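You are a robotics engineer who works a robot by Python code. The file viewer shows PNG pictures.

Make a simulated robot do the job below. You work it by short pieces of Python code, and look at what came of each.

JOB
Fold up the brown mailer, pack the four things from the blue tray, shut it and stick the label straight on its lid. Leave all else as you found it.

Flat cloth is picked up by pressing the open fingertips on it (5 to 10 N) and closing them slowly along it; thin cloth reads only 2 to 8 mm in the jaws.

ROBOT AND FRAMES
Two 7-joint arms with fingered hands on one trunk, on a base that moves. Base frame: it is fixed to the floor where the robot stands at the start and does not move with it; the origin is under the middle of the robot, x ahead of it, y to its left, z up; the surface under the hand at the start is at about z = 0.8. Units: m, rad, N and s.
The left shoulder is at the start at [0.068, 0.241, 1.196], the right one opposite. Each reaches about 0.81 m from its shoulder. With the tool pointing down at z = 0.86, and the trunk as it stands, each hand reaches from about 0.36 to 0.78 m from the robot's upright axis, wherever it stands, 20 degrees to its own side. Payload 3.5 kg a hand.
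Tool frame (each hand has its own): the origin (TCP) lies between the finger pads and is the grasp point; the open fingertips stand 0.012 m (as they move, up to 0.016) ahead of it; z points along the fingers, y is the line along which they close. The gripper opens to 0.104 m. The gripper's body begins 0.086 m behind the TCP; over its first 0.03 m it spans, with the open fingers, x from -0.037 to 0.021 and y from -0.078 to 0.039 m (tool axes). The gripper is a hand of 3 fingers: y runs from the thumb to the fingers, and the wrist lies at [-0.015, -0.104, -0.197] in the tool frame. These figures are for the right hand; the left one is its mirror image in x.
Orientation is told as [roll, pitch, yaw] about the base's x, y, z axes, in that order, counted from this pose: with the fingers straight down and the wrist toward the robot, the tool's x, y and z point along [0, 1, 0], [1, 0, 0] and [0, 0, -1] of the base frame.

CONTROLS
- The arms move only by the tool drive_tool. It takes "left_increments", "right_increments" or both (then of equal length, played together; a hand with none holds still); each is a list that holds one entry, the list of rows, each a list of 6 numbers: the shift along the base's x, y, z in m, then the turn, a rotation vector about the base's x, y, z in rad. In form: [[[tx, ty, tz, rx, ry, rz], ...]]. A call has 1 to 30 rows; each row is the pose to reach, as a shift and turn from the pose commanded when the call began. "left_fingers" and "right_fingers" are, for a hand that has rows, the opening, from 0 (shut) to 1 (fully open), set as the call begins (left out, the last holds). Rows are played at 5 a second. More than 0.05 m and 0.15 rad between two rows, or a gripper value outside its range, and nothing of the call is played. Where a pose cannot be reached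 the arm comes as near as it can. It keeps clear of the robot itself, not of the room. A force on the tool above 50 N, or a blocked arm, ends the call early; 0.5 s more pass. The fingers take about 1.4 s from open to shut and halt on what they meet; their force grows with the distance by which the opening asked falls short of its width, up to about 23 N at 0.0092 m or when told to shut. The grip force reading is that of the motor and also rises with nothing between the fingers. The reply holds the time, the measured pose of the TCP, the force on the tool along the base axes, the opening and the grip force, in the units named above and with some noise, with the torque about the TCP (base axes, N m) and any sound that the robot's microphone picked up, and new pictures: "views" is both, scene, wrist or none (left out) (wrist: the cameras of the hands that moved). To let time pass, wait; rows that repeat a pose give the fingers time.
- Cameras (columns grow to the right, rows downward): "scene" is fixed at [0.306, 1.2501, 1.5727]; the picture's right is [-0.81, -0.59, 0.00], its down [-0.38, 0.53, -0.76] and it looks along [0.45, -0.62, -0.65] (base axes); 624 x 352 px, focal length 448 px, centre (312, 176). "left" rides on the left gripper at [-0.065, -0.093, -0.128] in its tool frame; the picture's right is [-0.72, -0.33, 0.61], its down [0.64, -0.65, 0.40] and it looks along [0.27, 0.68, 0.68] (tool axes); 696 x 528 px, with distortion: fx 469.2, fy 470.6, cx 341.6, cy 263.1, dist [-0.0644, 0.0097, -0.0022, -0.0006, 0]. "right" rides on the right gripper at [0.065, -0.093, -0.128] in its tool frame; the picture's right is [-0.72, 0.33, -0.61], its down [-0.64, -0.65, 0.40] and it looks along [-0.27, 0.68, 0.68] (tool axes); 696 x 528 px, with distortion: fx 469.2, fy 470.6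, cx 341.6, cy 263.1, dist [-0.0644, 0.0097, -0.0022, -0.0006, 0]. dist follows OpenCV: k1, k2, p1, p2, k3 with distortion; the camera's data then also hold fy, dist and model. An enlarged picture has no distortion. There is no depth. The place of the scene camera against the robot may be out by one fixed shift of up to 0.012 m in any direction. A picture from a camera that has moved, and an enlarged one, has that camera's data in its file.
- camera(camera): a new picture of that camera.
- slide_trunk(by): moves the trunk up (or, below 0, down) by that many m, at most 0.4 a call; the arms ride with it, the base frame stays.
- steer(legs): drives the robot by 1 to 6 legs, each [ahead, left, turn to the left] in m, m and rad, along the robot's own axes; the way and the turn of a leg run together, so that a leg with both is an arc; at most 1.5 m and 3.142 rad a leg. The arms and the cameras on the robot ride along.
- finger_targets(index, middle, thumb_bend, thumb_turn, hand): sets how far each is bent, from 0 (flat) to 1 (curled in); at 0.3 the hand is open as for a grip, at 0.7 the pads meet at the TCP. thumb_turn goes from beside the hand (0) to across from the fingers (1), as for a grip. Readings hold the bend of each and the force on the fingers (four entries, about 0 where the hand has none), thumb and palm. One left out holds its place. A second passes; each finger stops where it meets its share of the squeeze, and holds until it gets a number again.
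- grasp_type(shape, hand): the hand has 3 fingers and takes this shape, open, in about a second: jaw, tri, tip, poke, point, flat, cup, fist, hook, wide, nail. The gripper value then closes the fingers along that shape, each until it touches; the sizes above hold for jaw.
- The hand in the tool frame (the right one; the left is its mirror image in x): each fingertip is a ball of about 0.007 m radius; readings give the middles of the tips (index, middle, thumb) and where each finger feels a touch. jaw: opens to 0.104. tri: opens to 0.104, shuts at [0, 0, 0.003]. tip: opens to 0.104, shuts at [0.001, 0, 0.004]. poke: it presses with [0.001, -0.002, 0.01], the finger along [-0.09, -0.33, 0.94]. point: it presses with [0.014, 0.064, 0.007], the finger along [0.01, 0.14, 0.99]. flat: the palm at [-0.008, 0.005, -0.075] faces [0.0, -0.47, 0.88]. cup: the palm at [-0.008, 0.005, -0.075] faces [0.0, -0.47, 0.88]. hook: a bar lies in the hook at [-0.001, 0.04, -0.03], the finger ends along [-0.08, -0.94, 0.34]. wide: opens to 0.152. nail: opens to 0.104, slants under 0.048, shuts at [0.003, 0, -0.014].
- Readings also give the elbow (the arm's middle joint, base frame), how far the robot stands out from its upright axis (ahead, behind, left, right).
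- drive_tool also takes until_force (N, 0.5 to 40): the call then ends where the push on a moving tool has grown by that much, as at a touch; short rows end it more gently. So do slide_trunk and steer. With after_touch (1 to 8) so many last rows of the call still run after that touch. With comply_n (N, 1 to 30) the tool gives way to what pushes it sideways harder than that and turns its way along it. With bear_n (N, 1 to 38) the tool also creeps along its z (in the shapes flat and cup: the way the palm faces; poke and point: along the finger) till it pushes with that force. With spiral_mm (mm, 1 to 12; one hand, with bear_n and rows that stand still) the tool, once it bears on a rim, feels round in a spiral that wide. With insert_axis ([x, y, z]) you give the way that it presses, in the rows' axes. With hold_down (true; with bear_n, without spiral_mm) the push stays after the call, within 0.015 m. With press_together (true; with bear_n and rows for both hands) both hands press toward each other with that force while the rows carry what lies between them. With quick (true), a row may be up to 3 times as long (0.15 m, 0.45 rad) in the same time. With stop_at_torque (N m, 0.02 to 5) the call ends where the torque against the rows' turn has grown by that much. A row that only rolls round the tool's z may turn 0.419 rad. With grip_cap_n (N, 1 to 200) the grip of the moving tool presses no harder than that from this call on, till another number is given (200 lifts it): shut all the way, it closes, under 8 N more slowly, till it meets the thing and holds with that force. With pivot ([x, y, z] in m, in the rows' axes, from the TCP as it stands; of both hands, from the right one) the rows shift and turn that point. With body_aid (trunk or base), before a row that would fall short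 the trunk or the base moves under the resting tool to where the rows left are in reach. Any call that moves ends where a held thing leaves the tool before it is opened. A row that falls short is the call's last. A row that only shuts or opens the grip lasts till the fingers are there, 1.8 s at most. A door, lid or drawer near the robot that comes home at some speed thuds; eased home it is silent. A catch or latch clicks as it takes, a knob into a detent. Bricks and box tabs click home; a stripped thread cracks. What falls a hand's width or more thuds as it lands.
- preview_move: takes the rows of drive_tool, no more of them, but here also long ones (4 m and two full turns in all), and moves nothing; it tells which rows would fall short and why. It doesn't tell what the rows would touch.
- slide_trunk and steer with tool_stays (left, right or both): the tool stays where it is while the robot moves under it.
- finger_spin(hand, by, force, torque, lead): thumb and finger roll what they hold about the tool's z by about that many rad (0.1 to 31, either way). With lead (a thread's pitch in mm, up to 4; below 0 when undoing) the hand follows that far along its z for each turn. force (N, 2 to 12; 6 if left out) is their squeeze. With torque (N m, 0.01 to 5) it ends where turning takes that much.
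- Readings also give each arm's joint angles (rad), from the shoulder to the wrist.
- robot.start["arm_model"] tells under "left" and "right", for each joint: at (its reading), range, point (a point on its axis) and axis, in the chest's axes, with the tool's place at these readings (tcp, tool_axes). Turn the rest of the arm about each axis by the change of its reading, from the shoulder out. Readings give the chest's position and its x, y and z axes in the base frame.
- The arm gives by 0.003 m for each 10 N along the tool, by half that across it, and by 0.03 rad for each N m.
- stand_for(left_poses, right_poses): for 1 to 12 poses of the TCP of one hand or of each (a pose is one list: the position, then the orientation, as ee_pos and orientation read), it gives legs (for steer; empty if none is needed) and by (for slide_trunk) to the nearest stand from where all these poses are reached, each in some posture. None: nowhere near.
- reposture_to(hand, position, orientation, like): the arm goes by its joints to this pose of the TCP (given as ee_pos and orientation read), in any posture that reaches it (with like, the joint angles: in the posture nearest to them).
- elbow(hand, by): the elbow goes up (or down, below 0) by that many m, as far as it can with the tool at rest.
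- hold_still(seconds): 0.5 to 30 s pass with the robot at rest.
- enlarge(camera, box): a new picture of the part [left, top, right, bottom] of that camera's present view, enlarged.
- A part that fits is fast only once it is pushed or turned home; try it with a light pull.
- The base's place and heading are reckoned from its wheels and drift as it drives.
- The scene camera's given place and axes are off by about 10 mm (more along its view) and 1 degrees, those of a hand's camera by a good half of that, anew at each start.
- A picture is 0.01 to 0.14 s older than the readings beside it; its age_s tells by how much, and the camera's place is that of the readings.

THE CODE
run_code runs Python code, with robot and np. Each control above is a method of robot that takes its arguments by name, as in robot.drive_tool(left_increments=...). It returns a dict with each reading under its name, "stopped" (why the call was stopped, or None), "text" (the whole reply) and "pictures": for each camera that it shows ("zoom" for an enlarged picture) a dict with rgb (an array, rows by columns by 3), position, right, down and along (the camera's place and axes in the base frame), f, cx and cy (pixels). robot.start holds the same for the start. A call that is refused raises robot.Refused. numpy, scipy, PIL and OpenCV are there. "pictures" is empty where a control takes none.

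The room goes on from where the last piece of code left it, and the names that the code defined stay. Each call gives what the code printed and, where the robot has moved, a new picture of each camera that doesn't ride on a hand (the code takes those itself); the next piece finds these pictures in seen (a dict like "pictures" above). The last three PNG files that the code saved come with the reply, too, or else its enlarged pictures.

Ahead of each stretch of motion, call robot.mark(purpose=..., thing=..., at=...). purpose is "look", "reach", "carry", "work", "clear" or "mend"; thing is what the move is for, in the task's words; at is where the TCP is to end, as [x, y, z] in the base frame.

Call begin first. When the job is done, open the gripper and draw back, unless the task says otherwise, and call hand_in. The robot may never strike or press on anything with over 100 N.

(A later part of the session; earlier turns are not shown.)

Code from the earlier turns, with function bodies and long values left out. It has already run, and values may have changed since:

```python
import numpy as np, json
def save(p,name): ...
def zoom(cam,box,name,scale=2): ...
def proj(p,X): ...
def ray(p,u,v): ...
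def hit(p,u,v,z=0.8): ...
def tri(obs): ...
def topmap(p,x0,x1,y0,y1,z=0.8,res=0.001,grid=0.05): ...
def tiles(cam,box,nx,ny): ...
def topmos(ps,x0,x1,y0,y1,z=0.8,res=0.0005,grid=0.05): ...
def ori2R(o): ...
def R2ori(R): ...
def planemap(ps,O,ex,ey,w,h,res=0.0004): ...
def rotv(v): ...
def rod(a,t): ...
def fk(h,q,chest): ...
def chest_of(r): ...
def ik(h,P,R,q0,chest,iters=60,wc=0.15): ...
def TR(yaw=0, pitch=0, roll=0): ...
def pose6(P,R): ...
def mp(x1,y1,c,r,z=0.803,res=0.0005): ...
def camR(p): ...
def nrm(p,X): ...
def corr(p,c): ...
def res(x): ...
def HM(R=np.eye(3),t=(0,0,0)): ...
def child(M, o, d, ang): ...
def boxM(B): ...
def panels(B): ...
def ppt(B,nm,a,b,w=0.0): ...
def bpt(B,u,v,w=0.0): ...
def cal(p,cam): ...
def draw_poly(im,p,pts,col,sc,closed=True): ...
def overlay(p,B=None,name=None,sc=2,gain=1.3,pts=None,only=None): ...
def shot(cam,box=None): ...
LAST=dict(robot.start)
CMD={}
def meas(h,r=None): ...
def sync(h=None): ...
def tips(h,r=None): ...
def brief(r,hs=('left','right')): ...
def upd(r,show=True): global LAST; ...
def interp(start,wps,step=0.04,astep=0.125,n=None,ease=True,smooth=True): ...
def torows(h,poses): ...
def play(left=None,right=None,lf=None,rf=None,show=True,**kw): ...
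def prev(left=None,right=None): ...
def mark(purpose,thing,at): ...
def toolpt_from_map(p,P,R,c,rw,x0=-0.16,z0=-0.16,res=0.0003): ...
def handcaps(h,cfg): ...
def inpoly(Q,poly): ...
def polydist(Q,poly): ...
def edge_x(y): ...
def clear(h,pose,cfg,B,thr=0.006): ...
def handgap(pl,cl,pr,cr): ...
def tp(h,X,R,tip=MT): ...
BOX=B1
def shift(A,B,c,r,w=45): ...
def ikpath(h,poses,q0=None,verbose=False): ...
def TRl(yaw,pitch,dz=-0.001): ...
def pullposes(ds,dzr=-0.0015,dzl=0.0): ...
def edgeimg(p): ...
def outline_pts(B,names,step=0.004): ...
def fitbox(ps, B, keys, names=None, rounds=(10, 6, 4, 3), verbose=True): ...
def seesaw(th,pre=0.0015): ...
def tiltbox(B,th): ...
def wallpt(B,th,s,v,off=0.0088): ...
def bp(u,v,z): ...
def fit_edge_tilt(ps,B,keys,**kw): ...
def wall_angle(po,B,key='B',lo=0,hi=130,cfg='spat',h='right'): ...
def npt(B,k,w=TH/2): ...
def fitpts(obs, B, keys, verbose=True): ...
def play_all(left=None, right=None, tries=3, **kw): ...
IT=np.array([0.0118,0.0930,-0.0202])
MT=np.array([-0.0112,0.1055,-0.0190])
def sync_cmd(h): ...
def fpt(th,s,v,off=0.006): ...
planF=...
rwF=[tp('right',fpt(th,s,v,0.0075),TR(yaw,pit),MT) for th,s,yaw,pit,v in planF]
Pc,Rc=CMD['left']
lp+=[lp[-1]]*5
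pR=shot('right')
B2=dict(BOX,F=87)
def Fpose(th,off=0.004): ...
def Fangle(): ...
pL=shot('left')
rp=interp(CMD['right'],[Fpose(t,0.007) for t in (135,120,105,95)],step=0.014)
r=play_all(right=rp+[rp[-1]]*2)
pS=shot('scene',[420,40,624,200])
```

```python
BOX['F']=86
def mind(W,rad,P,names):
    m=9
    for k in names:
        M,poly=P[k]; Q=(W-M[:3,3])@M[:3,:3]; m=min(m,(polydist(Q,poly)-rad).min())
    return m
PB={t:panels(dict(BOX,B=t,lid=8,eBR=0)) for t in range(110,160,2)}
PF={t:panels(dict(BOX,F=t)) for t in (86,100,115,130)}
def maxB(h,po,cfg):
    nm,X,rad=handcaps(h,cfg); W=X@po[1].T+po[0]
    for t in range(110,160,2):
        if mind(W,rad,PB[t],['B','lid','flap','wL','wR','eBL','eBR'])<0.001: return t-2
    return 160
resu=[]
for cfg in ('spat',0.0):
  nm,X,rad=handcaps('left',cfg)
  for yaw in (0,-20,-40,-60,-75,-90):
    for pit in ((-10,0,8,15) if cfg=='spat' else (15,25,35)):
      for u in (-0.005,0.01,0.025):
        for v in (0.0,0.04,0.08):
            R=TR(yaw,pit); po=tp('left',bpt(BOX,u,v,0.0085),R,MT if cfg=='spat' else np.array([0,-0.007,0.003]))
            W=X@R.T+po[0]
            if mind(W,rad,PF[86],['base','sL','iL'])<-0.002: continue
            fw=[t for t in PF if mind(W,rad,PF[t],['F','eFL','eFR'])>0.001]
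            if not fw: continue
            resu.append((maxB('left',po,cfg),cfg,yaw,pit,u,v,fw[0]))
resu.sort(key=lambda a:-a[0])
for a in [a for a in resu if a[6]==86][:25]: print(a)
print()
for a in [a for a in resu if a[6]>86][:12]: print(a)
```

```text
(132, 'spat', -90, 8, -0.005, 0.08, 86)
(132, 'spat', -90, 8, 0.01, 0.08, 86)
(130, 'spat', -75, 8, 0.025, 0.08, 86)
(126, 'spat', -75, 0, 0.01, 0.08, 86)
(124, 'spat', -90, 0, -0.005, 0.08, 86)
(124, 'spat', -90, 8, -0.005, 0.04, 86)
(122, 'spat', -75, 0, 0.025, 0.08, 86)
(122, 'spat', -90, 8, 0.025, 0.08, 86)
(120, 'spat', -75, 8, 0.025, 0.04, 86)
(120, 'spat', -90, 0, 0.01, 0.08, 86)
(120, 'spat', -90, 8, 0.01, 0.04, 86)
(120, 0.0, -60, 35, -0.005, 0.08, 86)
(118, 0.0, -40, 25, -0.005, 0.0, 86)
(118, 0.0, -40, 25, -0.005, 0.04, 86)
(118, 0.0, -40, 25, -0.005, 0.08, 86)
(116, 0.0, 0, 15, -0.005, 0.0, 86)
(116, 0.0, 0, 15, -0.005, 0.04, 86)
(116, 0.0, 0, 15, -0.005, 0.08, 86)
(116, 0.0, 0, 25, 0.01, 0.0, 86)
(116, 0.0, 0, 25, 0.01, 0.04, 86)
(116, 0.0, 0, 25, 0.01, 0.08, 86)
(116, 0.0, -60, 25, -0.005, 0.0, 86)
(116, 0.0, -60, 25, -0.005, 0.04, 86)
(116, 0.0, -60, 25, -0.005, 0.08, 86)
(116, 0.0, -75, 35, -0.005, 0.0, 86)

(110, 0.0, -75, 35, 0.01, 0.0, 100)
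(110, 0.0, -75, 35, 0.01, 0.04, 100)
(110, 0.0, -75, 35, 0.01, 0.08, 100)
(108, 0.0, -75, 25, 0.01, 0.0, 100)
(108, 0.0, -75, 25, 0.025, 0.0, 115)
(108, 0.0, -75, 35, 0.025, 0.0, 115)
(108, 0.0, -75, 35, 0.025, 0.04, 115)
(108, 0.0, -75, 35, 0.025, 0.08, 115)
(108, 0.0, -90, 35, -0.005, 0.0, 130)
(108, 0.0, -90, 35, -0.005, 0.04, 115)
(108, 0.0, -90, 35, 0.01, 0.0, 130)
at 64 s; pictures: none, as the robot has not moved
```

```python
PB={t:panels(dict(BOX,B=t,lid=4,eBR=0)) for t in range(110,160,2)}
def lim(h,po,cfg,t):
    return clear(h,po,cfg,dict(BOX,B=t,lid=4,eBR=0),0.002)
resu=[]; nm,X,rad=handcaps('left','spat')
for yaw in (-75,-85,-95,-105):
    for pit in (8,14,20):
      for ro in (0,-10,-20,10):
        for u in (-0.015,0.0,0.015):
          for v in (0.095,0.112):
            R=TR(yaw,pit,ro); po=tp('left',bpt(BOX,u,v,0.0085),R,MT); W=X@R.T+po[0]
            if mind(W,rad,PF[86],['base','sL','iL'])<-0.002 or mind(W,rad,PF[86],['F','eFL'])<0.001: continue
            resu.append((maxB('left',po,'spat'),yaw,pit,ro,u,v,po))
resu.sort(key=lambda a:-a[0])
for a in resu[:22]: print(a[:6],lim('left',a[6],'spat',a[0]+6))
```

```text
(160, -75, 20, -20, 0.0, 0.112) ['base/middle2+ 1', 'B/middle2+ 0', 'lid/middle2+ 1', 'wL/index1- -8']
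(160, -85, 20, -10, 0.0, 0.112) ['base/index2+ 1', 'B/middle2+ -0', 'lid/middle2+ 1', 'wL/index1+ -7', 'sL/index2+ 1']
(160, -85, 20, -20, -0.015, 0.112) ['base/middle2+ 1', 'wL/index1+ -8']
(160, -95, 20, -20, -0.015, 0.112) ['base/middle2+ 1', 'wL/index1+ -8']
(156, -95, 20, -10, -0.015, 0.112) ['base/middle2+ 1', 'wL/middle1+ -5', 'sL/index2+ 1']
(156, -105, 20, -10, -0.015, 0.112) ['base/middle2+ 1', 'wL/middle1+ -5', 'sL/index2+ 1']
(154, -75, 14, 0, 0.015, 0.112) ['base/index2+ -2', 'B/middle2+ -1', 'eBL/middle1+ -4', 'wL/index0+ -4', 'sL/index2+ 0', 'TABLE/index2 1']
(154, -75, 14, -20, 0.0, 0.112) ['base/middle2+ 1', 'wL/index0+ -6']
(154, -75, 20, -20, 0.0, 0.095) ['base/middle2+ 1', 'wL/index0+ -7']
(154, -85, 14, -10, 0.0, 0.112) ['base/middle2+ 1', 'wL/index0+ -3']
(154, -85, 14, -20, -0.015, 0.112) ['base/middle2+ 1', 'wL/middle1+ -5']
(154, -85, 14, -20, 0.0, 0.112) ['base/middle2+ 1', 'eBL/middle1+ 0', 'wL/index1+ -4']
(154, -85, 20, -20, -0.015, 0.095) ['base/middle2+ 1', 'wL/index0+ -6']
(154, -95, 14, 0, 0.0, 0.112) ['base/index2+ -1', 'wL/middle1+ -3', 'sL/index2+ -2', 'TABLE/index2 1']
(154, -95, 14, -20, -0.015, 0.112) ['base/middle2+ 1', 'wL/middle1+ -5']
(152, -75, 20, -10, 0.015, 0.095) ['base/index2+ 1', 'B/middle1+ -3', 'eBL/middle1+ -4', 'wL/index0+ -3']
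(152, -75, 20, -10, 0.015, 0.112) ['base/index2+ 1', 'eBL/middle1+ -4', 'sL/index2+ 2']
(152, -85, 8, -20, 0.0, 0.112) ['base/middle2+ 1', 'eBL/middle1+ 1', 'wL/index1+ -7']
(152, -85, 14, 0, 0.0, 0.112) ['base/index2+ -2', 'wL/middle1+ -3', 'sL/index2+ -2', 'TABLE/index2 1']
(152, -85, 20, -10, 0.0, 0.095) ['base/index2+ 1', 'wL/middle0+ -5']
(152, -85, 20, -20, 0.0, 0.112) ['base/middle2+ 1', 'eBL/middle0+ -0']
(152, -95, 8, -10, 0.0, 0.112) ['base/middle2+ 1', 'eBL/middle1+ 1', 'wL/index1+ -3']
at 64 s; pictures: none, as the robot has not moved
```

```python
sync_cmd('left'); Pc,Rc=CMD['left']
RLh=TR(-80,16,-12); HL=tp('left',bpt(BOX,0.005,0.10,0.0085),RLh,MT)
up=(HL[0]+[0,0.0,0.075],RLh)
lw=[(Pc+[0,0.002,0.035],Rc),(Pc+[-0.015,0.08,0.075],TR(-55,6,-5)),up]
rw=[Fpose(84,0.010),tp('right',[0.375,-0.10,0.895],TR(62,15)),tp('right',[0.44,-0.22,0.915],TR(68,10)),tp('right',[0.56,-0.27,0.90],TR(70,8))]
lp=interp(CMD['left'],lw); rp=interp(CMD['right'],rw[:1],n=3)+interp(rw[0],rw[1:])
n=max(len(lp),len(rp)); lp=interp(CMD['left'],lw,n=n-2); lp=[CMD['left']]*2+lp
print(n,ikpath('left',lp),ikpath('right',rp))
print([clear('left',p,0.0,BOX,0.006) for p in lp[4:]],[clear('right',p,'spat',BOX,0.006) for p in rp[2:]],clear('left',up,'spat',BOX,0.02))
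```

```text
13 ('err 0.0000 margin 0.40 elbow z 0.928', array([ 0.47,  0.9 , -0.55,  1.71,  1.84, -1.23, -1.09])) ('err 0.0142 margin 0.00 elbow z 0.936', array([ 0.33,  0.92, -0.13,  1.66,  1.64, -1.34, -1.1 ]))
[[], [], [], [], [], [], [], [], []] [['F/middle2- 4'], [], [], [], [], [], [], [], [], [], []] []
at 64 s; pictures: scene
```

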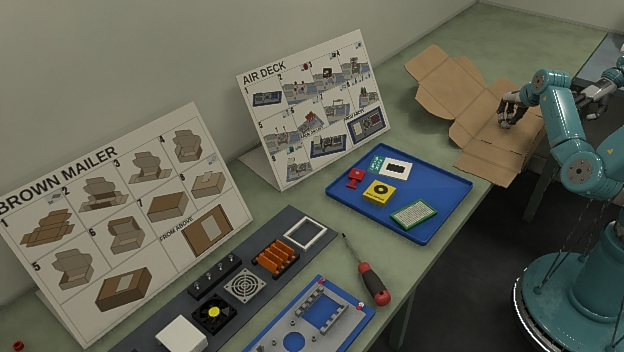

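```python
def lidpt(B,th,s,v,off,lid=0): return ppt(dict(B,B=th,lid=lid),'lid',s-0.0755,v,-off)
planB=[(28,0.135,-0.142,74,10,0,0),(45,0.135,-0.140,82,12,0,2),(60,0.135,-0.135,92,14,0,4),(75,0.135,-0.125,103,15,-5,6),(90,0.135,-0.10,115,15,-10,7),(105,0.13,-0.075,118,14,-10,8),(120,0.125,-0.06,116,12,-10,8),(135,0.12,-0.05,110,8,-5,8),(150,0.115,-0.05,102,2,0,8)]
def Bpose(th,off=0.0085,B=None):
    B=B or BOX; a=np.array(planB,float); s,v,yaw,pit,ro,ld=[np.interp(th,a[:,0],a[:,i]) for i in range(1,7)]
    R=TR(yaw+B['yaw'],pit,ro); X=lidpt(B,th,s,v,off,ld); po=tp('right',X,R,IT)
    M=panels(dict(B,B=th,lid=ld))['lid'][0]; nrm_=M[:3,2]
    d=max(0,(R@(MT-IT))@nrm_); return (po[0]-nrm_*d,R),ld
for th in (28,36,45,52,60,68,75,83,90,105,120,135,150):
    po,ld=Bpose(th); print(th,clear('right',po,'spat',dict(BOX,B=th,lid=ld,eBR=39 if th<100 else 15),0.008),ikpath('right',[po]*5,q0=[0.8,0.5,-0.5,1.0,1.5,-1.5,-1.6]))
```

```text
28 ['wR/middle1- -8'] ('err 0.0000 margin 0.70 elbow z 1.025', array([ 0.97,  0.43, -0.52,  0.85,  1.45, -1.29, -1.34]))
36 ['wR/middle1+ -8'] ('err 0.0000 margin 0.64 elbow z 1.032', array([ 1.  ,  0.44, -0.53,  0.84,  1.49, -1.35, -1.37]))
45 ['wR/index1+ -7'] ('err 0.0000 margin 0.57 elbow z 1.037', array([ 1.02,  0.46, -0.56,  0.86,  1.55, -1.41, -1.4 ]))
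52 ['wR/index1+ -8'] ('err 0.0000 margin 0.51 elbow z 1.045', array([ 1.06,  0.46, -0.59,  0.82,  1.6 , -1.47, -1.46]))
60 ['wR/index0- -8'] ('err 0.0000 margin 0.44 elbow z 1.052', array([ 1.1 ,  0.46, -0.64,  0.79,  1.66, -1.53, -1.52]))
68 ['wR/index0- -4'] ('err 0.0000 margin 0.40 elbow z 1.050', array([ 1.1 ,  0.48, -0.68,  0.86,  1.7 , -1.55, -1.57]))
75 ['wR/index2- -0'] ('err 0.0000 margin 0.38 elbow z 1.048', array([ 1.1 ,  0.49, -0.7 ,  0.91,  1.74, -1.56, -1.61]))
83 ['lid/index2- -0', 'wR/thumb2- -5'] ('err 0.0000 margin 0.35 elbow z 1.045', array([ 1.1 ,  0.49, -0.74,  0.96,  1.77, -1.57, -1.65]))
90 ['lid/index2- -0', 'wR/thumb2- 1'] ('err 0.0000 margin 0.34 elbow z 1.042', array([ 1.1 ,  0.48, -0.78,  1.  ,  1.79, -1.58, -1.7 ]))
105 ['lid/index2- -0', 'wR/thumb2- 5'] ('err 0.0000 margin 0.37 elbow z 1.023', array([ 1.03,  0.5 , -0.79,  1.19,  1.77, -1.54, -1.62]))
120 ['lid/index2- -0', 'wR/thumb2- 5'] ('err 0.0000 margin 0.44 elbow z 1.001', array([ 0.9 ,  0.54, -0.75,  1.41,  1.69, -1.46, -1.49]))
135 ['lid/index2- -0', 'wR/thumb2- 7'] ('err 0.0000 margin 0.49 elbow z 0.989', array([ 0.82,  0.57, -0.76,  1.58,  1.57, -1.42, -1.27]))
150 ['lid/index2- -0'] ('err 0.0000 margin 0.52 elbow z 0.982', array([ 0.76,  0.62, -0.78,  1.72,  1.44, -1.39, -1.02]))
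at 64 s; pictures: none, as the robot has not moved
```

```python
po,_=Bpose(28); ent=(po[0]+[0.006,0,-0.024],po[1]); pre=(ent[0]+[-0.004,-0.055,0.005],ent[1])
print(clear('right',ent,'spat',BOX,0.012),clear('right',pre,'spat',BOX,0.012))
rw=[Fpose(84,0.010),tp('right',[0.368,-0.13,0.860],TR(66,17)),tp('right',[0.385,-0.24,0.862],TR(72,13)),tp('right',[0.50,-0.285,0.865],TR(72,10)),(pre[0]+[-0.03,-0.01,0.012],pre[1]),pre]
rp=interp(CMD['right'],rw[:1],n=3)+interp(rw[0],rw[1:])
n=len(rp); lp=[CMD['left']]*2+interp(CMD['left'],lw,n=n-2)
print(n,ikpath('right',rp),[clear('right',p,'spat',BOX,0.008) for p in rp[2:]])
mark('reach','brown mailer',up[0])
r=play_all(left=lp,right=rp)
r=upd(robot.finger_targets(index=0,middle=0,thumb_bend=1,thumb_turn=1,hand='left')); print(r['left_bend'],r['left_fingertips'],r['right_fingertips'])
print(CMD['left'][0]-meas('left')[0]); sync()
pS=shot('scene',[400,30,624,200]); pL=shot('left'); pR=shot('right')
overlay(pS,BOX,'m1.png'); overlay(pL,BOX,'m2.png',sc=2); overlay(pR,BOX,'m3.png',sc=1)
```

```text
['wR/index0- 2'] []
19 ('err 0.0000 margin 0.11 elbow z 0.936', array([ 1.06,  0.43, -0.51,  0.53,  1.5 , -1.33, -1.59])) [['F/middle2- 4'], [], [], [], [], [], [], [], [], [], [], [], [], [], [], [], []]
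t 68.2 stopped: None []
  extra: ["left joints allow a turn about the tool's z of: [2.443, -2.269]", "right joints allow a turn about the tool's z of: [3.142, 0.0]"]
  left [0.4612, 0.1789, 0.8398] [-12.1 -15.  -79.7] F [0.3, -0.4, 0.0] T [0.02, -0.01, -0.01] w 0.0 g 22.8 ff [0.1, 0.1, 0.0, 0.1, 0.1, 0.0]
  right [0.676, -0.3057, 0.803] [  0.1 -10.1  72.6] F [-0.5, -0.5, 0.5] T [0.02, -0.03, -0.03] w 0.0497 g 0.1 ff [0.0, 0.1, 0.0, 0.0, 0.1, 0.0]
t 69.5 stopped: None [('left_mean force', [0.02, 0.0, -0.17]), ('right_mean force', [0.05, -0.04, -0.06])]
  left [0.4611, 0.1791, 0.8399] [-12.1 -14.9 -79.5] F [0.4, -0.2, 0.2] T [0.05, 0.02, 0.01] w 0.0201 g 0.2 ff [0.0, 0.0, 0.1, 0.0, 0.1, 0.0]
  right [0.6759, -0.3057, 0.803] [  0.1 -10.1  72.6] F [0.1, 0.1, 0.5] T [0.0, 0.02, -0.01] w 0.0496 g 0.0 ff [0.0, 0.1, 0.1, 0.1, 0.0, 0.0]
[0.35, 0.32, 1.0, 0.71] [[-0.0067, 0.0508, 0.0049], [0.0106, 0.0543, 0.0105], [-0.0113, 0.031, -0.0237]] [[0.0112, 0.0922, -0.0203], [-0.0111, 0.1054, -0.0181], [0.0425, 0.0397, -0.041]]
[ 0.0006 -0.0009 -0.0001]
at 69 s; pictures: scene, m1.png, m2.png, m3.png
```

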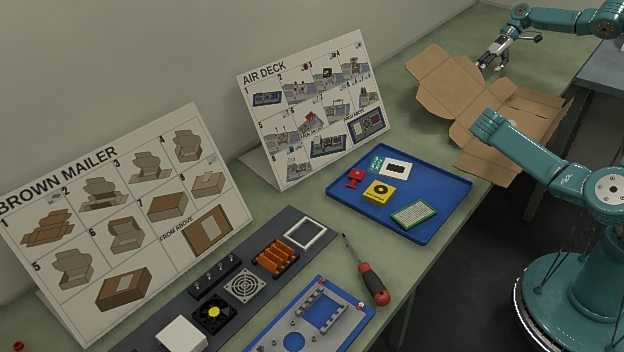

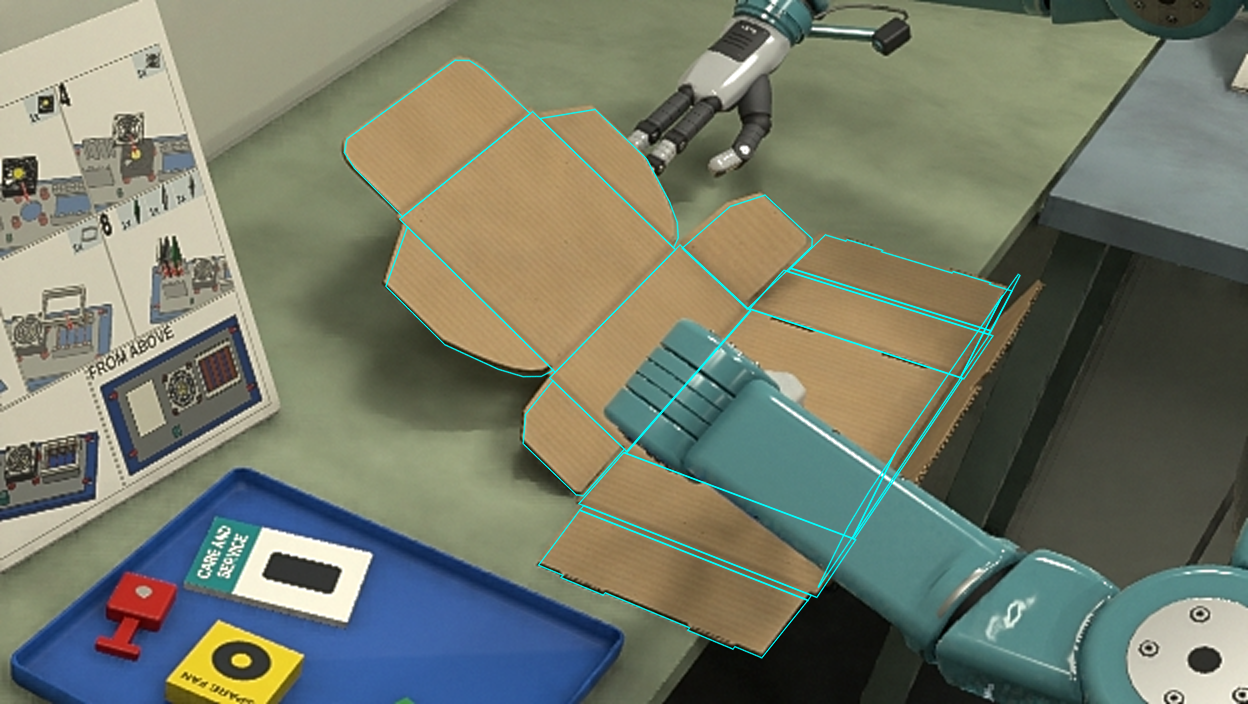

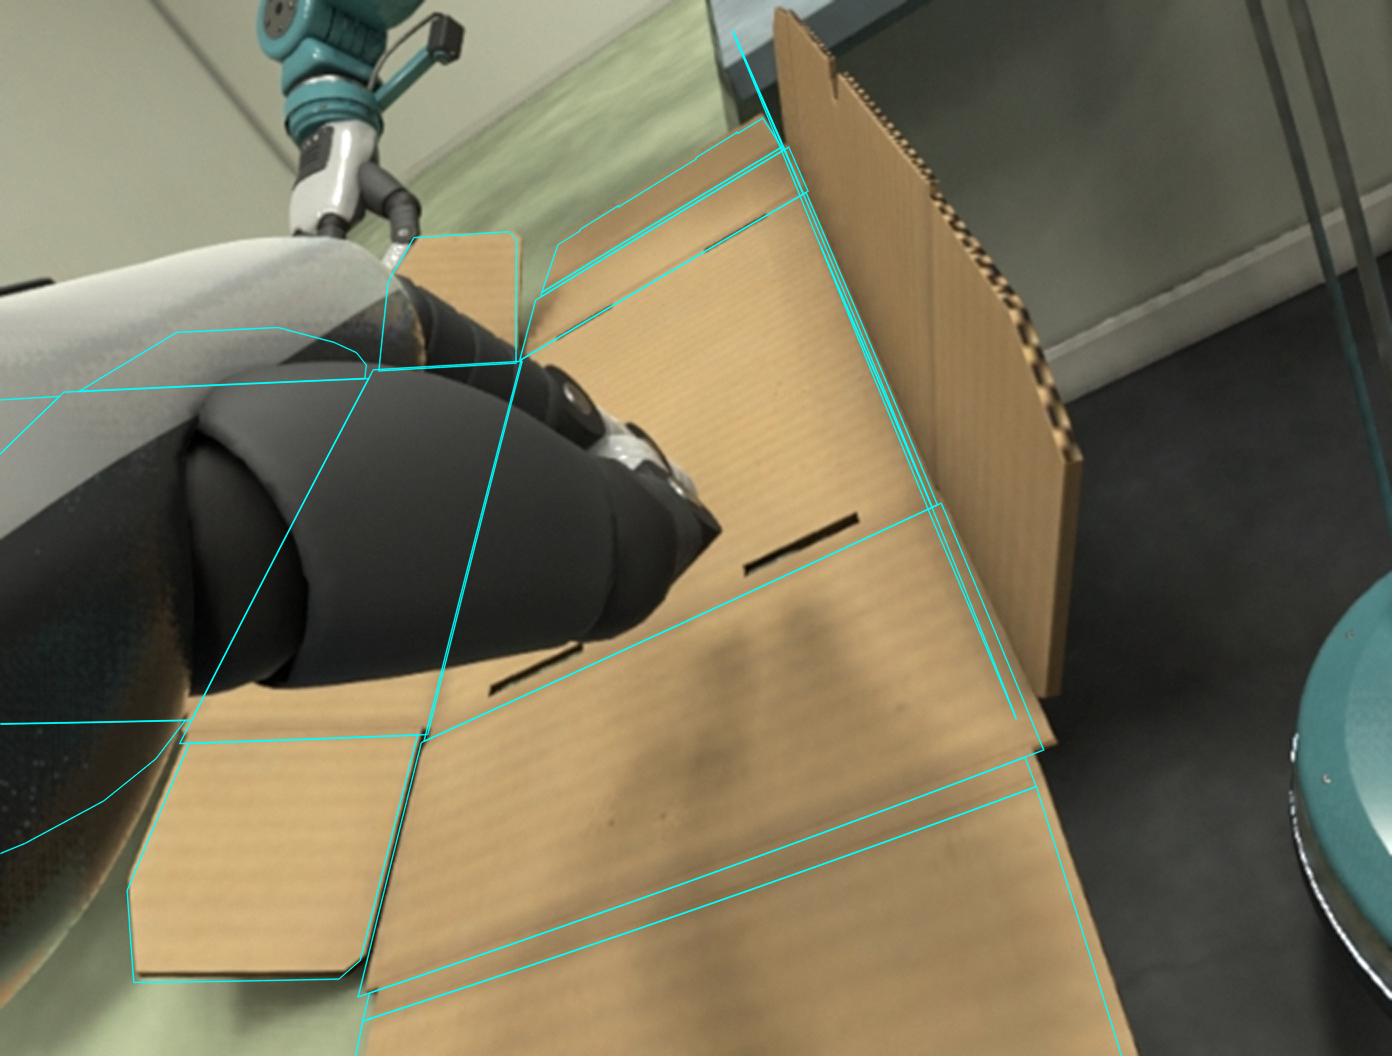

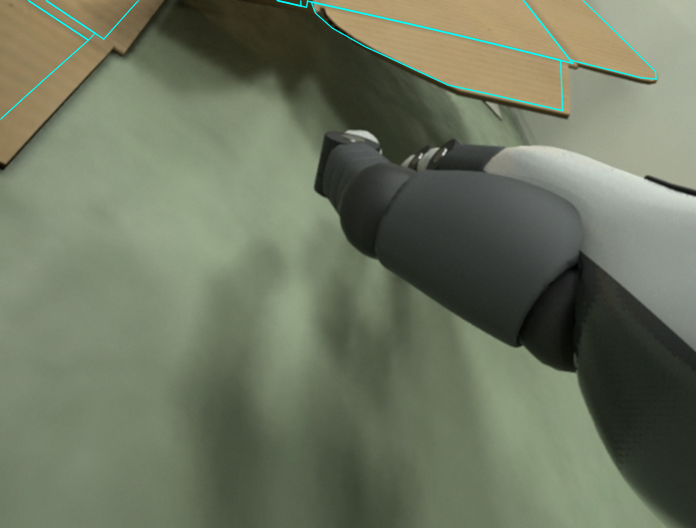

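```python
B2=fitpts([(pL,2,{'sFL':(801,544),'sBL':(536,670),'sLf':(1056,741),'notch':(833,66),'eFL1':(1062,459),'eFR1':(775,12),'eBL1':(136,972),'eBR1':(414,238)}),(pS,2,{'sFR':(904,360),'sBR':(792,325),'iLb':(541,564),'iLf':(762,652),'eFR1':(1036,283),'wR1':(592,107),'wL1':(388,282)})],dict(BOX,F=70),['x','y','yaw','F','B','eBR','eFL'])
overlay(pL,B2,'m2.png',sc=2)
```

```text
{'x': 0.4871, 'y': -0.0175, 'yaw': -0.8686, 'F': 66.9719, 'B': 28.7784, 'eBR': 37.9303, 'eFL': -1.1962}
  res {'sFL': 2.2, 'sBL': 1.8, 'sLf': 3.3, 'notch': 2.2, 'eFL1': 0.7, 'eFR1': 3.5, 'eBL1': 0.3, 'eBR1': 1.5, 'sFR': 1.8, 'sBR': 1.3, 'iLb': 0.3, 'iLf': 2.9, 'wR1': 1.3, 'wL1': 1.4}
at 69 s; pictures: m2.png
```

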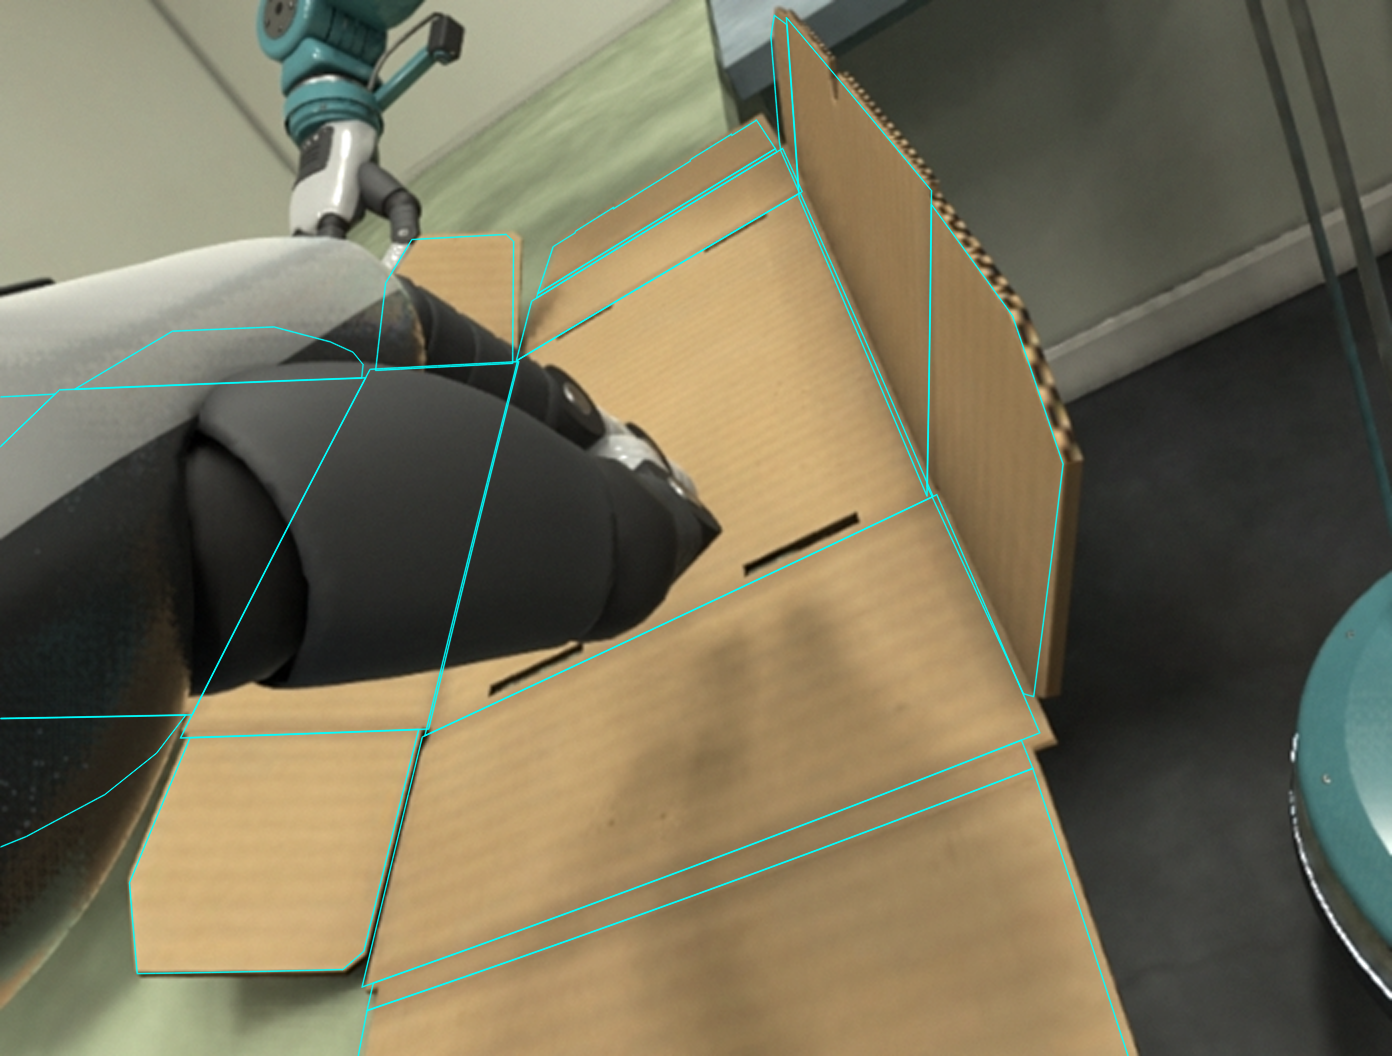

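```python
BOX.update(x=0.4868,y=-0.0165,yaw=-1.0,F=67,B=28.5,eBR=38)
U=boxM(BOX)[:3,0]; V=boxM(BOX)[:3,1]
RLh=TR(-80,14,-12); HL=tp('left',bpt(BOX,0.004,0.098,0.0085),RLh,MT)
lp=interp(CMD['left'],[(HL[0]+[0,0,0.022],RLh)],n=7)
po,_=Bpose(28); ent=(po[0]+[0.004,0,-0.024],po[1])
rp=interp(CMD['right'],[ent],n=7)
mark('reach','brown mailer',HL[0])
r=play(left=lp,right=rp); print(r['left_bend'],r['left_fingertips'],tips('left'))
pL=shot('left'); overlay(pL,BOX,'m2.png',sc=1)
```

```text
t 72.1 stopped: None []
  extra: ["left joints allow a turn about the tool's z of: [2.269, -2.443]", "right joints allow a turn about the tool's z of: [3.142, -0.175]"]
  left [0.4607, 0.1752, 0.7907] [-11.8 -14.3 -80.3] F [-0.2, -0.7, 0.2] T [0.01, 0.0, -0.01] w 0.0495 g 0.0 ff [0.1, 0.0, 0.0, 0.1, 0.0, 0.0]
  right [0.675, -0.2462, 0.7964] [  0.1 -10.1  73.1] F [0.4, -0.3, 0.4] T [-0.01, -0.01, -0.02] w 0.0496 g 0.2 ff [0.0, 0.0, 0.1, 0.1, 0.0, 0.1]
[0.01, 0.0, 1.0, 0.2] [[-0.011, 0.0944, -0.0242], [0.0109, 0.1061, -0.0186], [-0.0332, 0.0383, -0.0442]] [[0.4693 0.0903 0.8391]
 [0.4917 0.0802 0.8323]
 [0.4418 0.1468 0.8487]]
at 72 s; pictures: scene, m2.png
```

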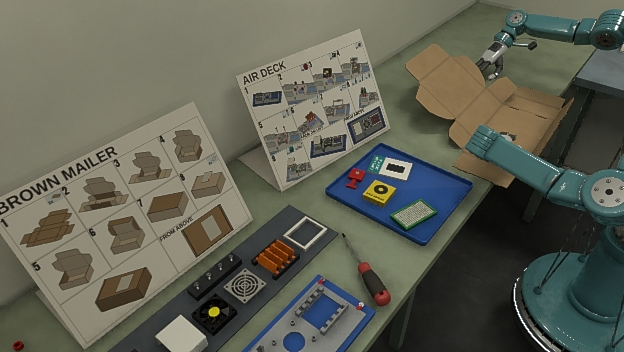

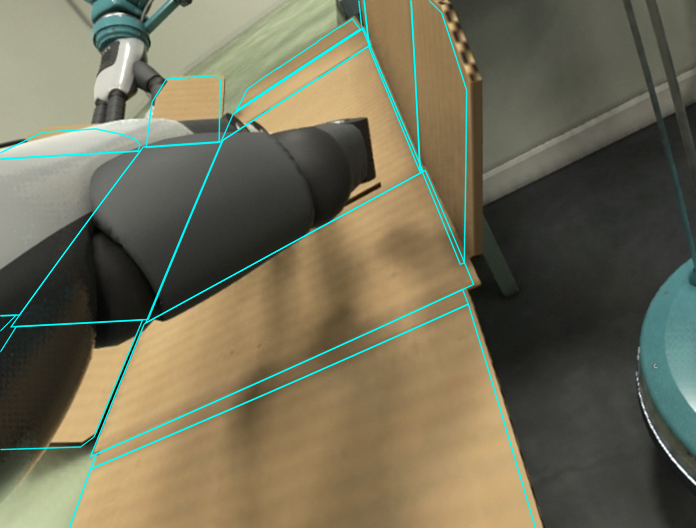

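```python
Pc,Rc=CMD['left']
lp=[(Pc+[0,0,-d],Rc) for d in (0.008,0.016,0.022,0.028,0.034,0.036,0.036,0.036)]
mark('work','brown mailer',HL[0])
r=play(left=lp); print(r['left_fingertips'],tips('left'))
```

```text
t 74.2 stopped: None [('left_mean force', [-1.21, 1.35, 9.59]), ('right_mean force', [-0.05, -0.19, -0.15])]
  extra: ['left_touch: [-, [0.0114, 0.107, -0.0173], -]', "left joints allow a turn about the tool's z of: [2.269, -2.618]"]
  left [0.4609, 0.1736, 0.7588] [-11.5 -16.  -80.5] F [-0.7, 0.5, 10.2] T [-1.0, -0.4, -0.14] w 0.0506 g 5.2 ff [0.1, 10.3, 0.0, 0.0, 0.1, 0.0]
  right [0.6746, -0.2461, 0.7967] [  0.  -10.1  73.1] F [-0.3, 0.1, 0.1] T [0.0, 0.03, -0.02] w 0.0497 g 0.4 ff [0.2, 0.0, 0.1, 0.0, 0.0, 0.1]
[[-0.0115, 0.096, -0.0244], [0.0113, 0.1078, -0.0217], [-0.0386, 0.0421, -0.0484]] [[0.4686 0.0887 0.8105]
 [0.4923 0.0791 0.8069]
 [0.4373 0.1441 0.8234]]
at 74 s; pictures: scene
```

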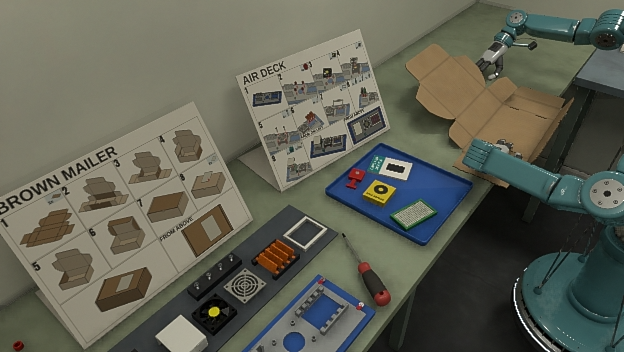

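```python
Pc,Rc=CMD['left']
lp=[(Pc+[0,0,-d],Rc) for d in (0.004,0.008)]
rp=[CMD['right']]+interp(CMD['right'],[Bpose(t)[0] for t in (30,38,46,54,62,70,78,86)],step=0.02)
print(len(rp),ikpath('right',rp))
mark('work','brown mailer',rp[-1][0])
r=play_all(left=lp,right=rp+[rp[-1]]*2); print(tips('left'),tips('right'))
pS=shot('scene',[400,0,624,190]); pL=shot('left')
B2=dict(BOX,B=85,lid=5)
overlay(pS,B2,'m1.png'); overlay(pL,B2,'m2.png',sc=1)
```

```text
10 ('err 0.0000 margin 0.38 elbow z 1.024', array([ 1.09,  0.46, -0.7 ,  0.97,  1.73, -1.61, -1.68]))
t 77.1 stopped: None [('left_mean force', [-3.11, 3.78, 13.97]), ('right_mean force', [1.46, -1.36, -0.05])]
  extra: ['left_touch: [[-0.0098, 0.0947, -0.0202], [0.0117, 0.1091, -0.0201], -]', 'right_touch: [[0.0134, 0.0983, -0.017], -, [0.0289, 0.0374, -0.0408]]', "left joints allow a turn about the tool's z of: [2.094, -2.793]", "right joints allow a turn about the tool's z of: [3.316, -1.396]"]
  left [0.4617, 0.1729, 0.7535] [-11.3 -17.3 -80.8] F [-2.7, 2.3, 15.5] T [-1.52, -0.55, -0.21] w 0.0508 g 7.4 ff [4.4, 10.9, 0.0, 0.0, 0.0, 0.0]
  right [0.6172, -0.1976, 0.8953] [ -8.7 -15.  110.8] F [1.3, -1.2, 0.4] T [-0.04, 0.03, -0.17] w 0.0468 g 2.3 ff [2.9, 0.0, 0.0, 0.1, 1.6, 0.0]
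[[0.4684 0.0874 0.8073]
 [0.4927 0.0779 0.8063]
 [0.4375 0.1449 0.8186]] [[ 0.577  -0.1229  0.9353]
 [ 0.5906 -0.1042  0.9415]
 [ 0.5688 -0.1845  0.9392]]
at 77 s; pictures: scene, m1.png, m2.png
```

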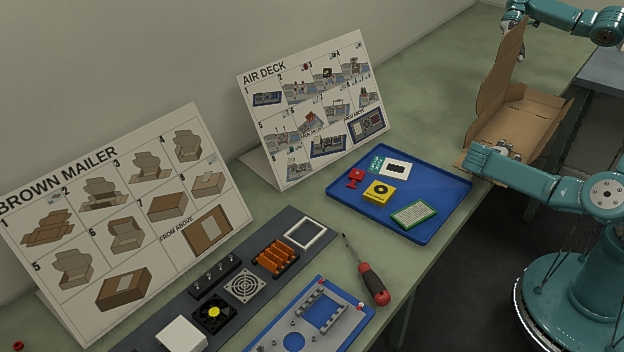

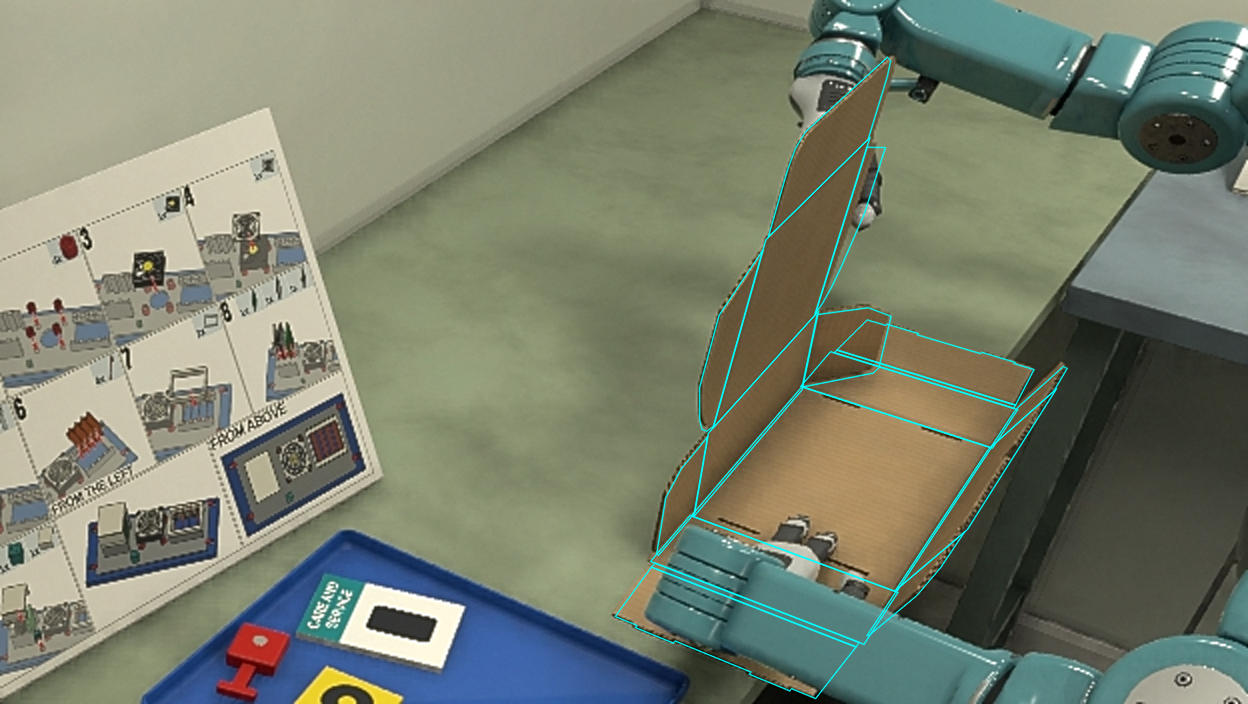

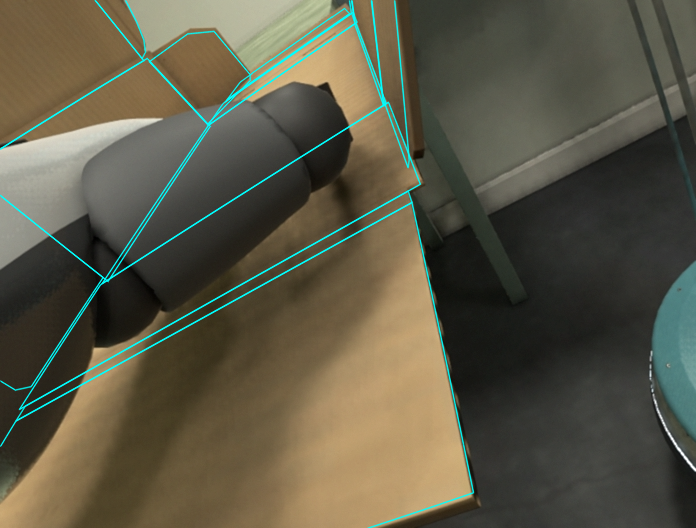

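```python
planB=[(86,0.135,-0.135,111,15,-8,6),(90,0.135,-0.135,120,15,-16,7),(98,0.135,-0.11,122,15,-16,7),(108,0.13,-0.08,121,14,-14,8),(120,0.125,-0.055,117,12,-10,8),(135,0.12,-0.04,110,8,-5,8),(150,0.115,-0.035,102,2,0,8)]
for th in (86,90,94,98,104,112,120,135,150):
    po,ld=Bpose(th); print(th,clear('right',po,'spat',dict(BOX,B=th,lid=ld,eBR=39 if th<100 else 15),0.012),ikpath('right',[po]*5)[0])
Pc,Rc=CMD['left']
lp=[(Pc+[0,0,-d],Rc) for d in (0.003,0.006)]
rp=interp(CMD['right'],[Bpose(86)[0]],step=0.015)+interp(Bpose(86)[0],[Bpose(t)[0] for t in (90,94,98,104,112)],step=0.018)
prev(right=rp)
```

```text
86 ['wR/index2- -0'] err 0.0000 margin 0.26 elbow z 1.044
90 ['wR/index2- -0'] err 0.0000 margin 0.25 elbow z 1.044
94 ['lid/index2- 7', 'wR/index2- -0'] err 0.0000 margin 0.26 elbow z 1.037
98 ['lid/index2- -0', 'wR/index2- -0'] err 0.0000 margin 0.27 elbow z 1.030
104 ['lid/index2- -0', 'wR/thumb2- 6'] err 0.0000 margin 0.30 elbow z 1.018
112 ['lid/index2- -0', 'wR/thumb2- 6'] err 0.0000 margin 0.33 elbow z 1.004
120 ['lid/index2- -0', 'wR/thumb2- 6'] err 0.0000 margin 0.36 elbow z 0.992
135 ['lid/index2- -0', 'wR/thumb2- 7'] err 0.0000 margin 0.41 elbow z 0.975
150 ['lid/index2- -0'] err 0.0000 margin 0.44 elbow z 0.965
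every row is in reach
right fingertips at the last pose, as now bent (base frame): [[0.519, -0.086, 0.919], [0.53, -0.066, 0.926], [0.519, -0.148, 0.924]]
at 77 s; pictures: scene
```

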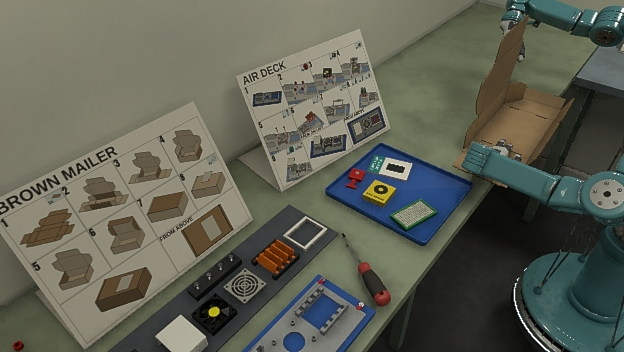

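```python
_hc=handcaps
def handcaps(h,cfg):
    nm,X,rad=_hc('right',cfg); X=X.copy()
    if cfg=='spat':
        for i,n_ in enumerate(nm):
            if n_.startswith('thumb'): X[i,0]+={'0':0.002,'1':0.006,'2':0.008}[n_[-1]]
    return nm,(X*[-1,1,1] if h=='left' else X),rad
planB=[(86,0.135,-0.136,112,15,-8,6),(90,0.135,-0.138,124,15,-18,7),(98,0.135,-0.112,127,15,-18,7),(108,0.13,-0.08,126,14,-16,8),(120,0.125,-0.055,121,12,-12,8),(135,0.12,-0.04,113,8,-7,8),(150,0.115,-0.035,104,2,-2,8)]
rp=interp(CMD['right'],[Bpose(86)[0]],step=0.015)+interp(Bpose(86)[0],[Bpose(t)[0] for t in (90,94,98,104,112)],step=0.018)
print(ikpath('right',rp))
r=play_all(left=lp,right=rp+[rp[-1]]*2); print(tips('left'),tips('right'),r['right_fingertips'])
pS=shot('scene',[400,0,624,190]); pL=shot('left'); pR=shot('right')
B2=dict(BOX,B=108,lid=10)
overlay(pS,B2,'m1.png'); overlay(pL,B2,'m2.png',sc=1); overlay(pR,B2,'m3.png',sc=1)
```

```text
('err 0.0000 margin 0.28 elbow z 1.041', array([ 1.09,  0.54, -0.95,  1.21,  1.89, -1.46, -1.75]))
t 78.4 stopped: stopped in row 4 (right hand): the held thing left the tool; the commanded pose is now the measured one []
  extra: ['left_touch: [[-0.0087, 0.0925, -0.0167], [0.0152, 0.1053, -0.0155], -]', 'right_touch: [[0.0157, 0.0986, -0.02], -, -]', "left joints allow a turn about the tool's z of: [2.094, -2.793]", "right joints allow a turn about the tool's z of: [3.491, -1.222]", 'stopped in row 4 (right hand): the held thing left the tool; the commanded pose is now the measured one']
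  left [0.4641, 0.1699, 0.7547] [-10.8 -19.7 -81.1] F [-2.0, 0.3, 9.0] T [-0.81, -0.32, -0.18] w 0.051 g 4.4 ff [1.6, 7.1, 0.1, 0.1, 0.0, 0.0]
  right [0.6177, -0.2227, 0.8948] [ -8.  -14.8 110.4] F [0.4, 0.1, -0.3] T [-0.04, -0.02, -0.03] w 0.0465 g 1.1 ff [0.8, 0.0, 0.0, 0.1, 0.0, 0.0]
t 80.9 stopped: None [('left_mean force', [-3.52, 0.53, 21.45]), ('right_mean force', [2.97, -2.06, 1.29])]
  extra: ['left_touch: [[-0.0095, 0.0999, -0.0275], [0.0136, 0.1137, -0.0282], [-0.0543, 0.0201, -0.0513]]', 'right_touch: [[0.0138, 0.1007, -0.0182], -, -]', "left joints allow a turn about the tool's z of: [2.094, -2.793]", "right joints allow a turn about the tool's z of: [2.793, -1.571]"]
  left [0.4613, 0.175, 0.747] [-11.2 -16.5 -80.5] F [-4.5, 1.4, 22.2] T [-2.05, -0.78, -0.5] w 0.054 g 10.8 ff [11.7, 10.0, 0.0, 0.1, 0.6, 0.1]
  right [0.5795, -0.1522, 0.8845] [-14.6 -13.9 123.3] F [3.2, -2.6, 1.2] T [0.17, 0.18, -0.03] w 0.047 g 1.9 ff [3.5, 0.0, 0.0, 0.0, 0.1, 0.0]
[[0.4728 0.0866 0.8069]
 [0.4967 0.0776 0.8077]
 [0.4381 0.1481 0.8116]] [[ 0.5202 -0.0895  0.9224]
 [ 0.5312 -0.0674  0.9296]
 [ 0.5271 -0.1499  0.9236]] [[0.0105, 0.0916, -0.0196], [-0.0111, 0.1054, -0.0181], [0.0334, 0.0392, -0.0403]]
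at 81 s; pictures: scene, m1.png, m2.png, m3.png
```

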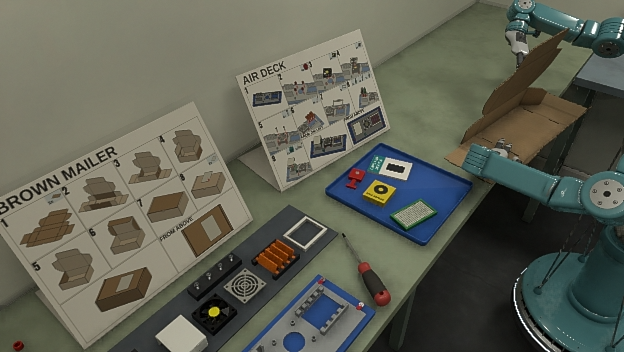

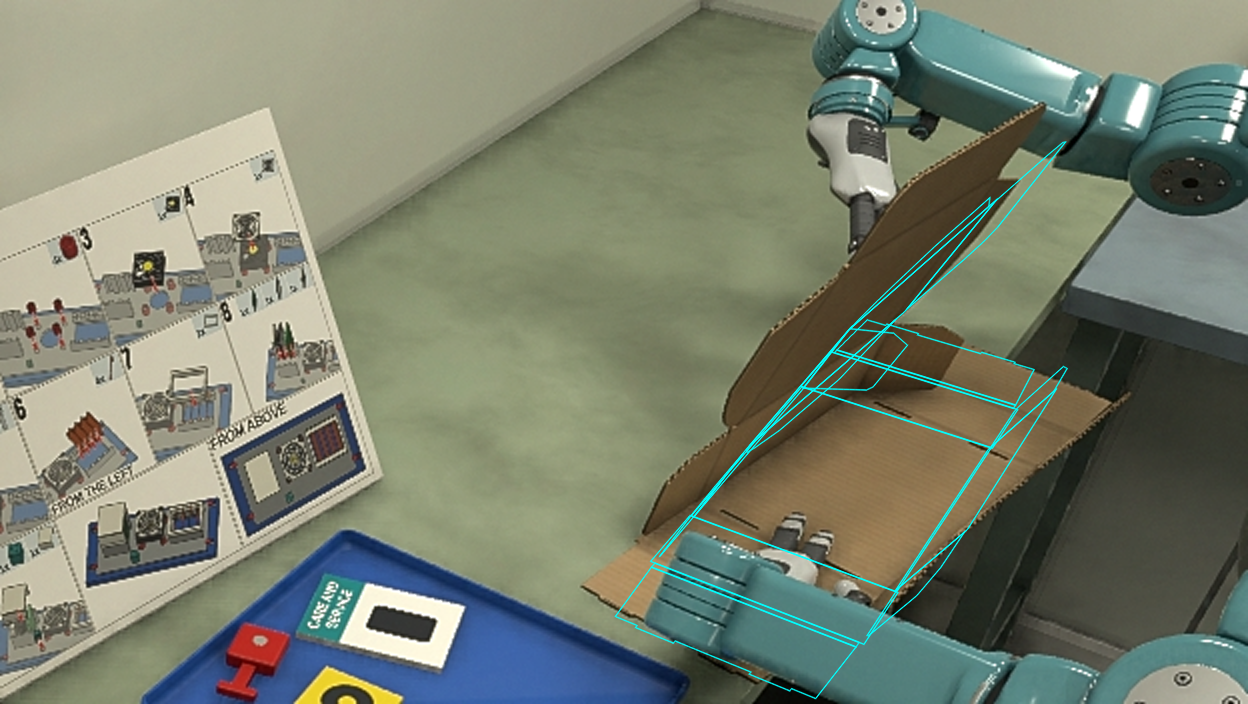

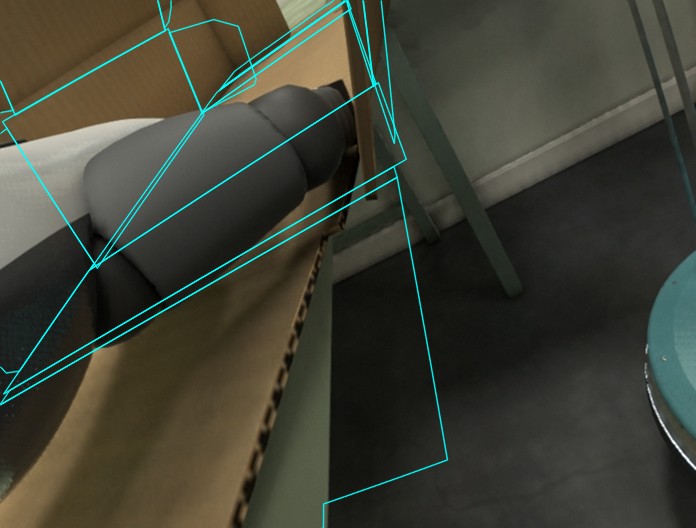

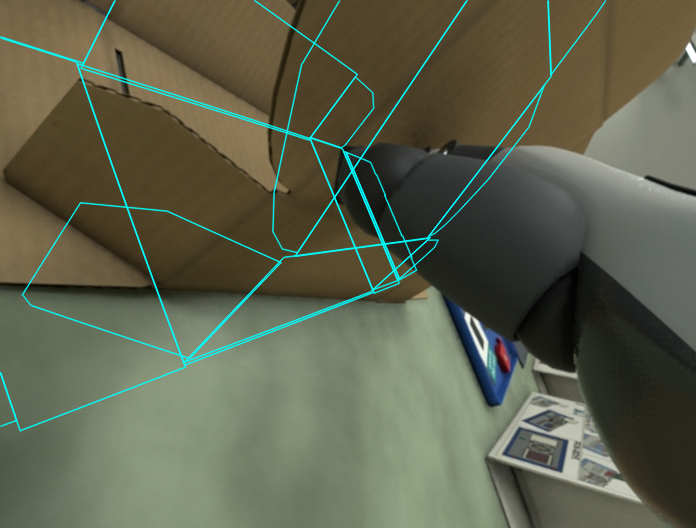

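```python
B2=fitpts([(pS,2,{'sBR':(893,409),'sFR':(988,449),'sBL':(740,519),'iLb':(585,585),'eBR1':(963,340),'eBR2':(943,326),'eFR1':(1127,393),'wR1':(1016,180),'BtL':(728,428),'eBL1':(665,485)})],dict(BOX,B=95,lid=12,yaw=-13,x=0.465),['x','y','yaw','B','lid','eBR','F'])
overlay(pS,B2,'m1.png'); overlay(pL,B2,'m2.png',sc=1); overlay(pR,B2,'m3.png',sc=1)
```

```text
{'x': 0.4695, 'y': -0.0216, 'yaw': -12.0584, 'B': 95.2917, 'lid': 11.3724, 'eBR': 34.9261, 'F': 67.4553}
  res {'sBR': 3.3, 'sFR': 3.9, 'sBL': 2.2, 'iLb': 2.4, 'eBR1': 0.8, 'eBR2': 2.4, 'eFR1': 1.8, 'wR1': 2.0, 'BtL': 2.6, 'eBL1': 3.9}
at 81 s; pictures: m1.png, m2.png, m3.png
```

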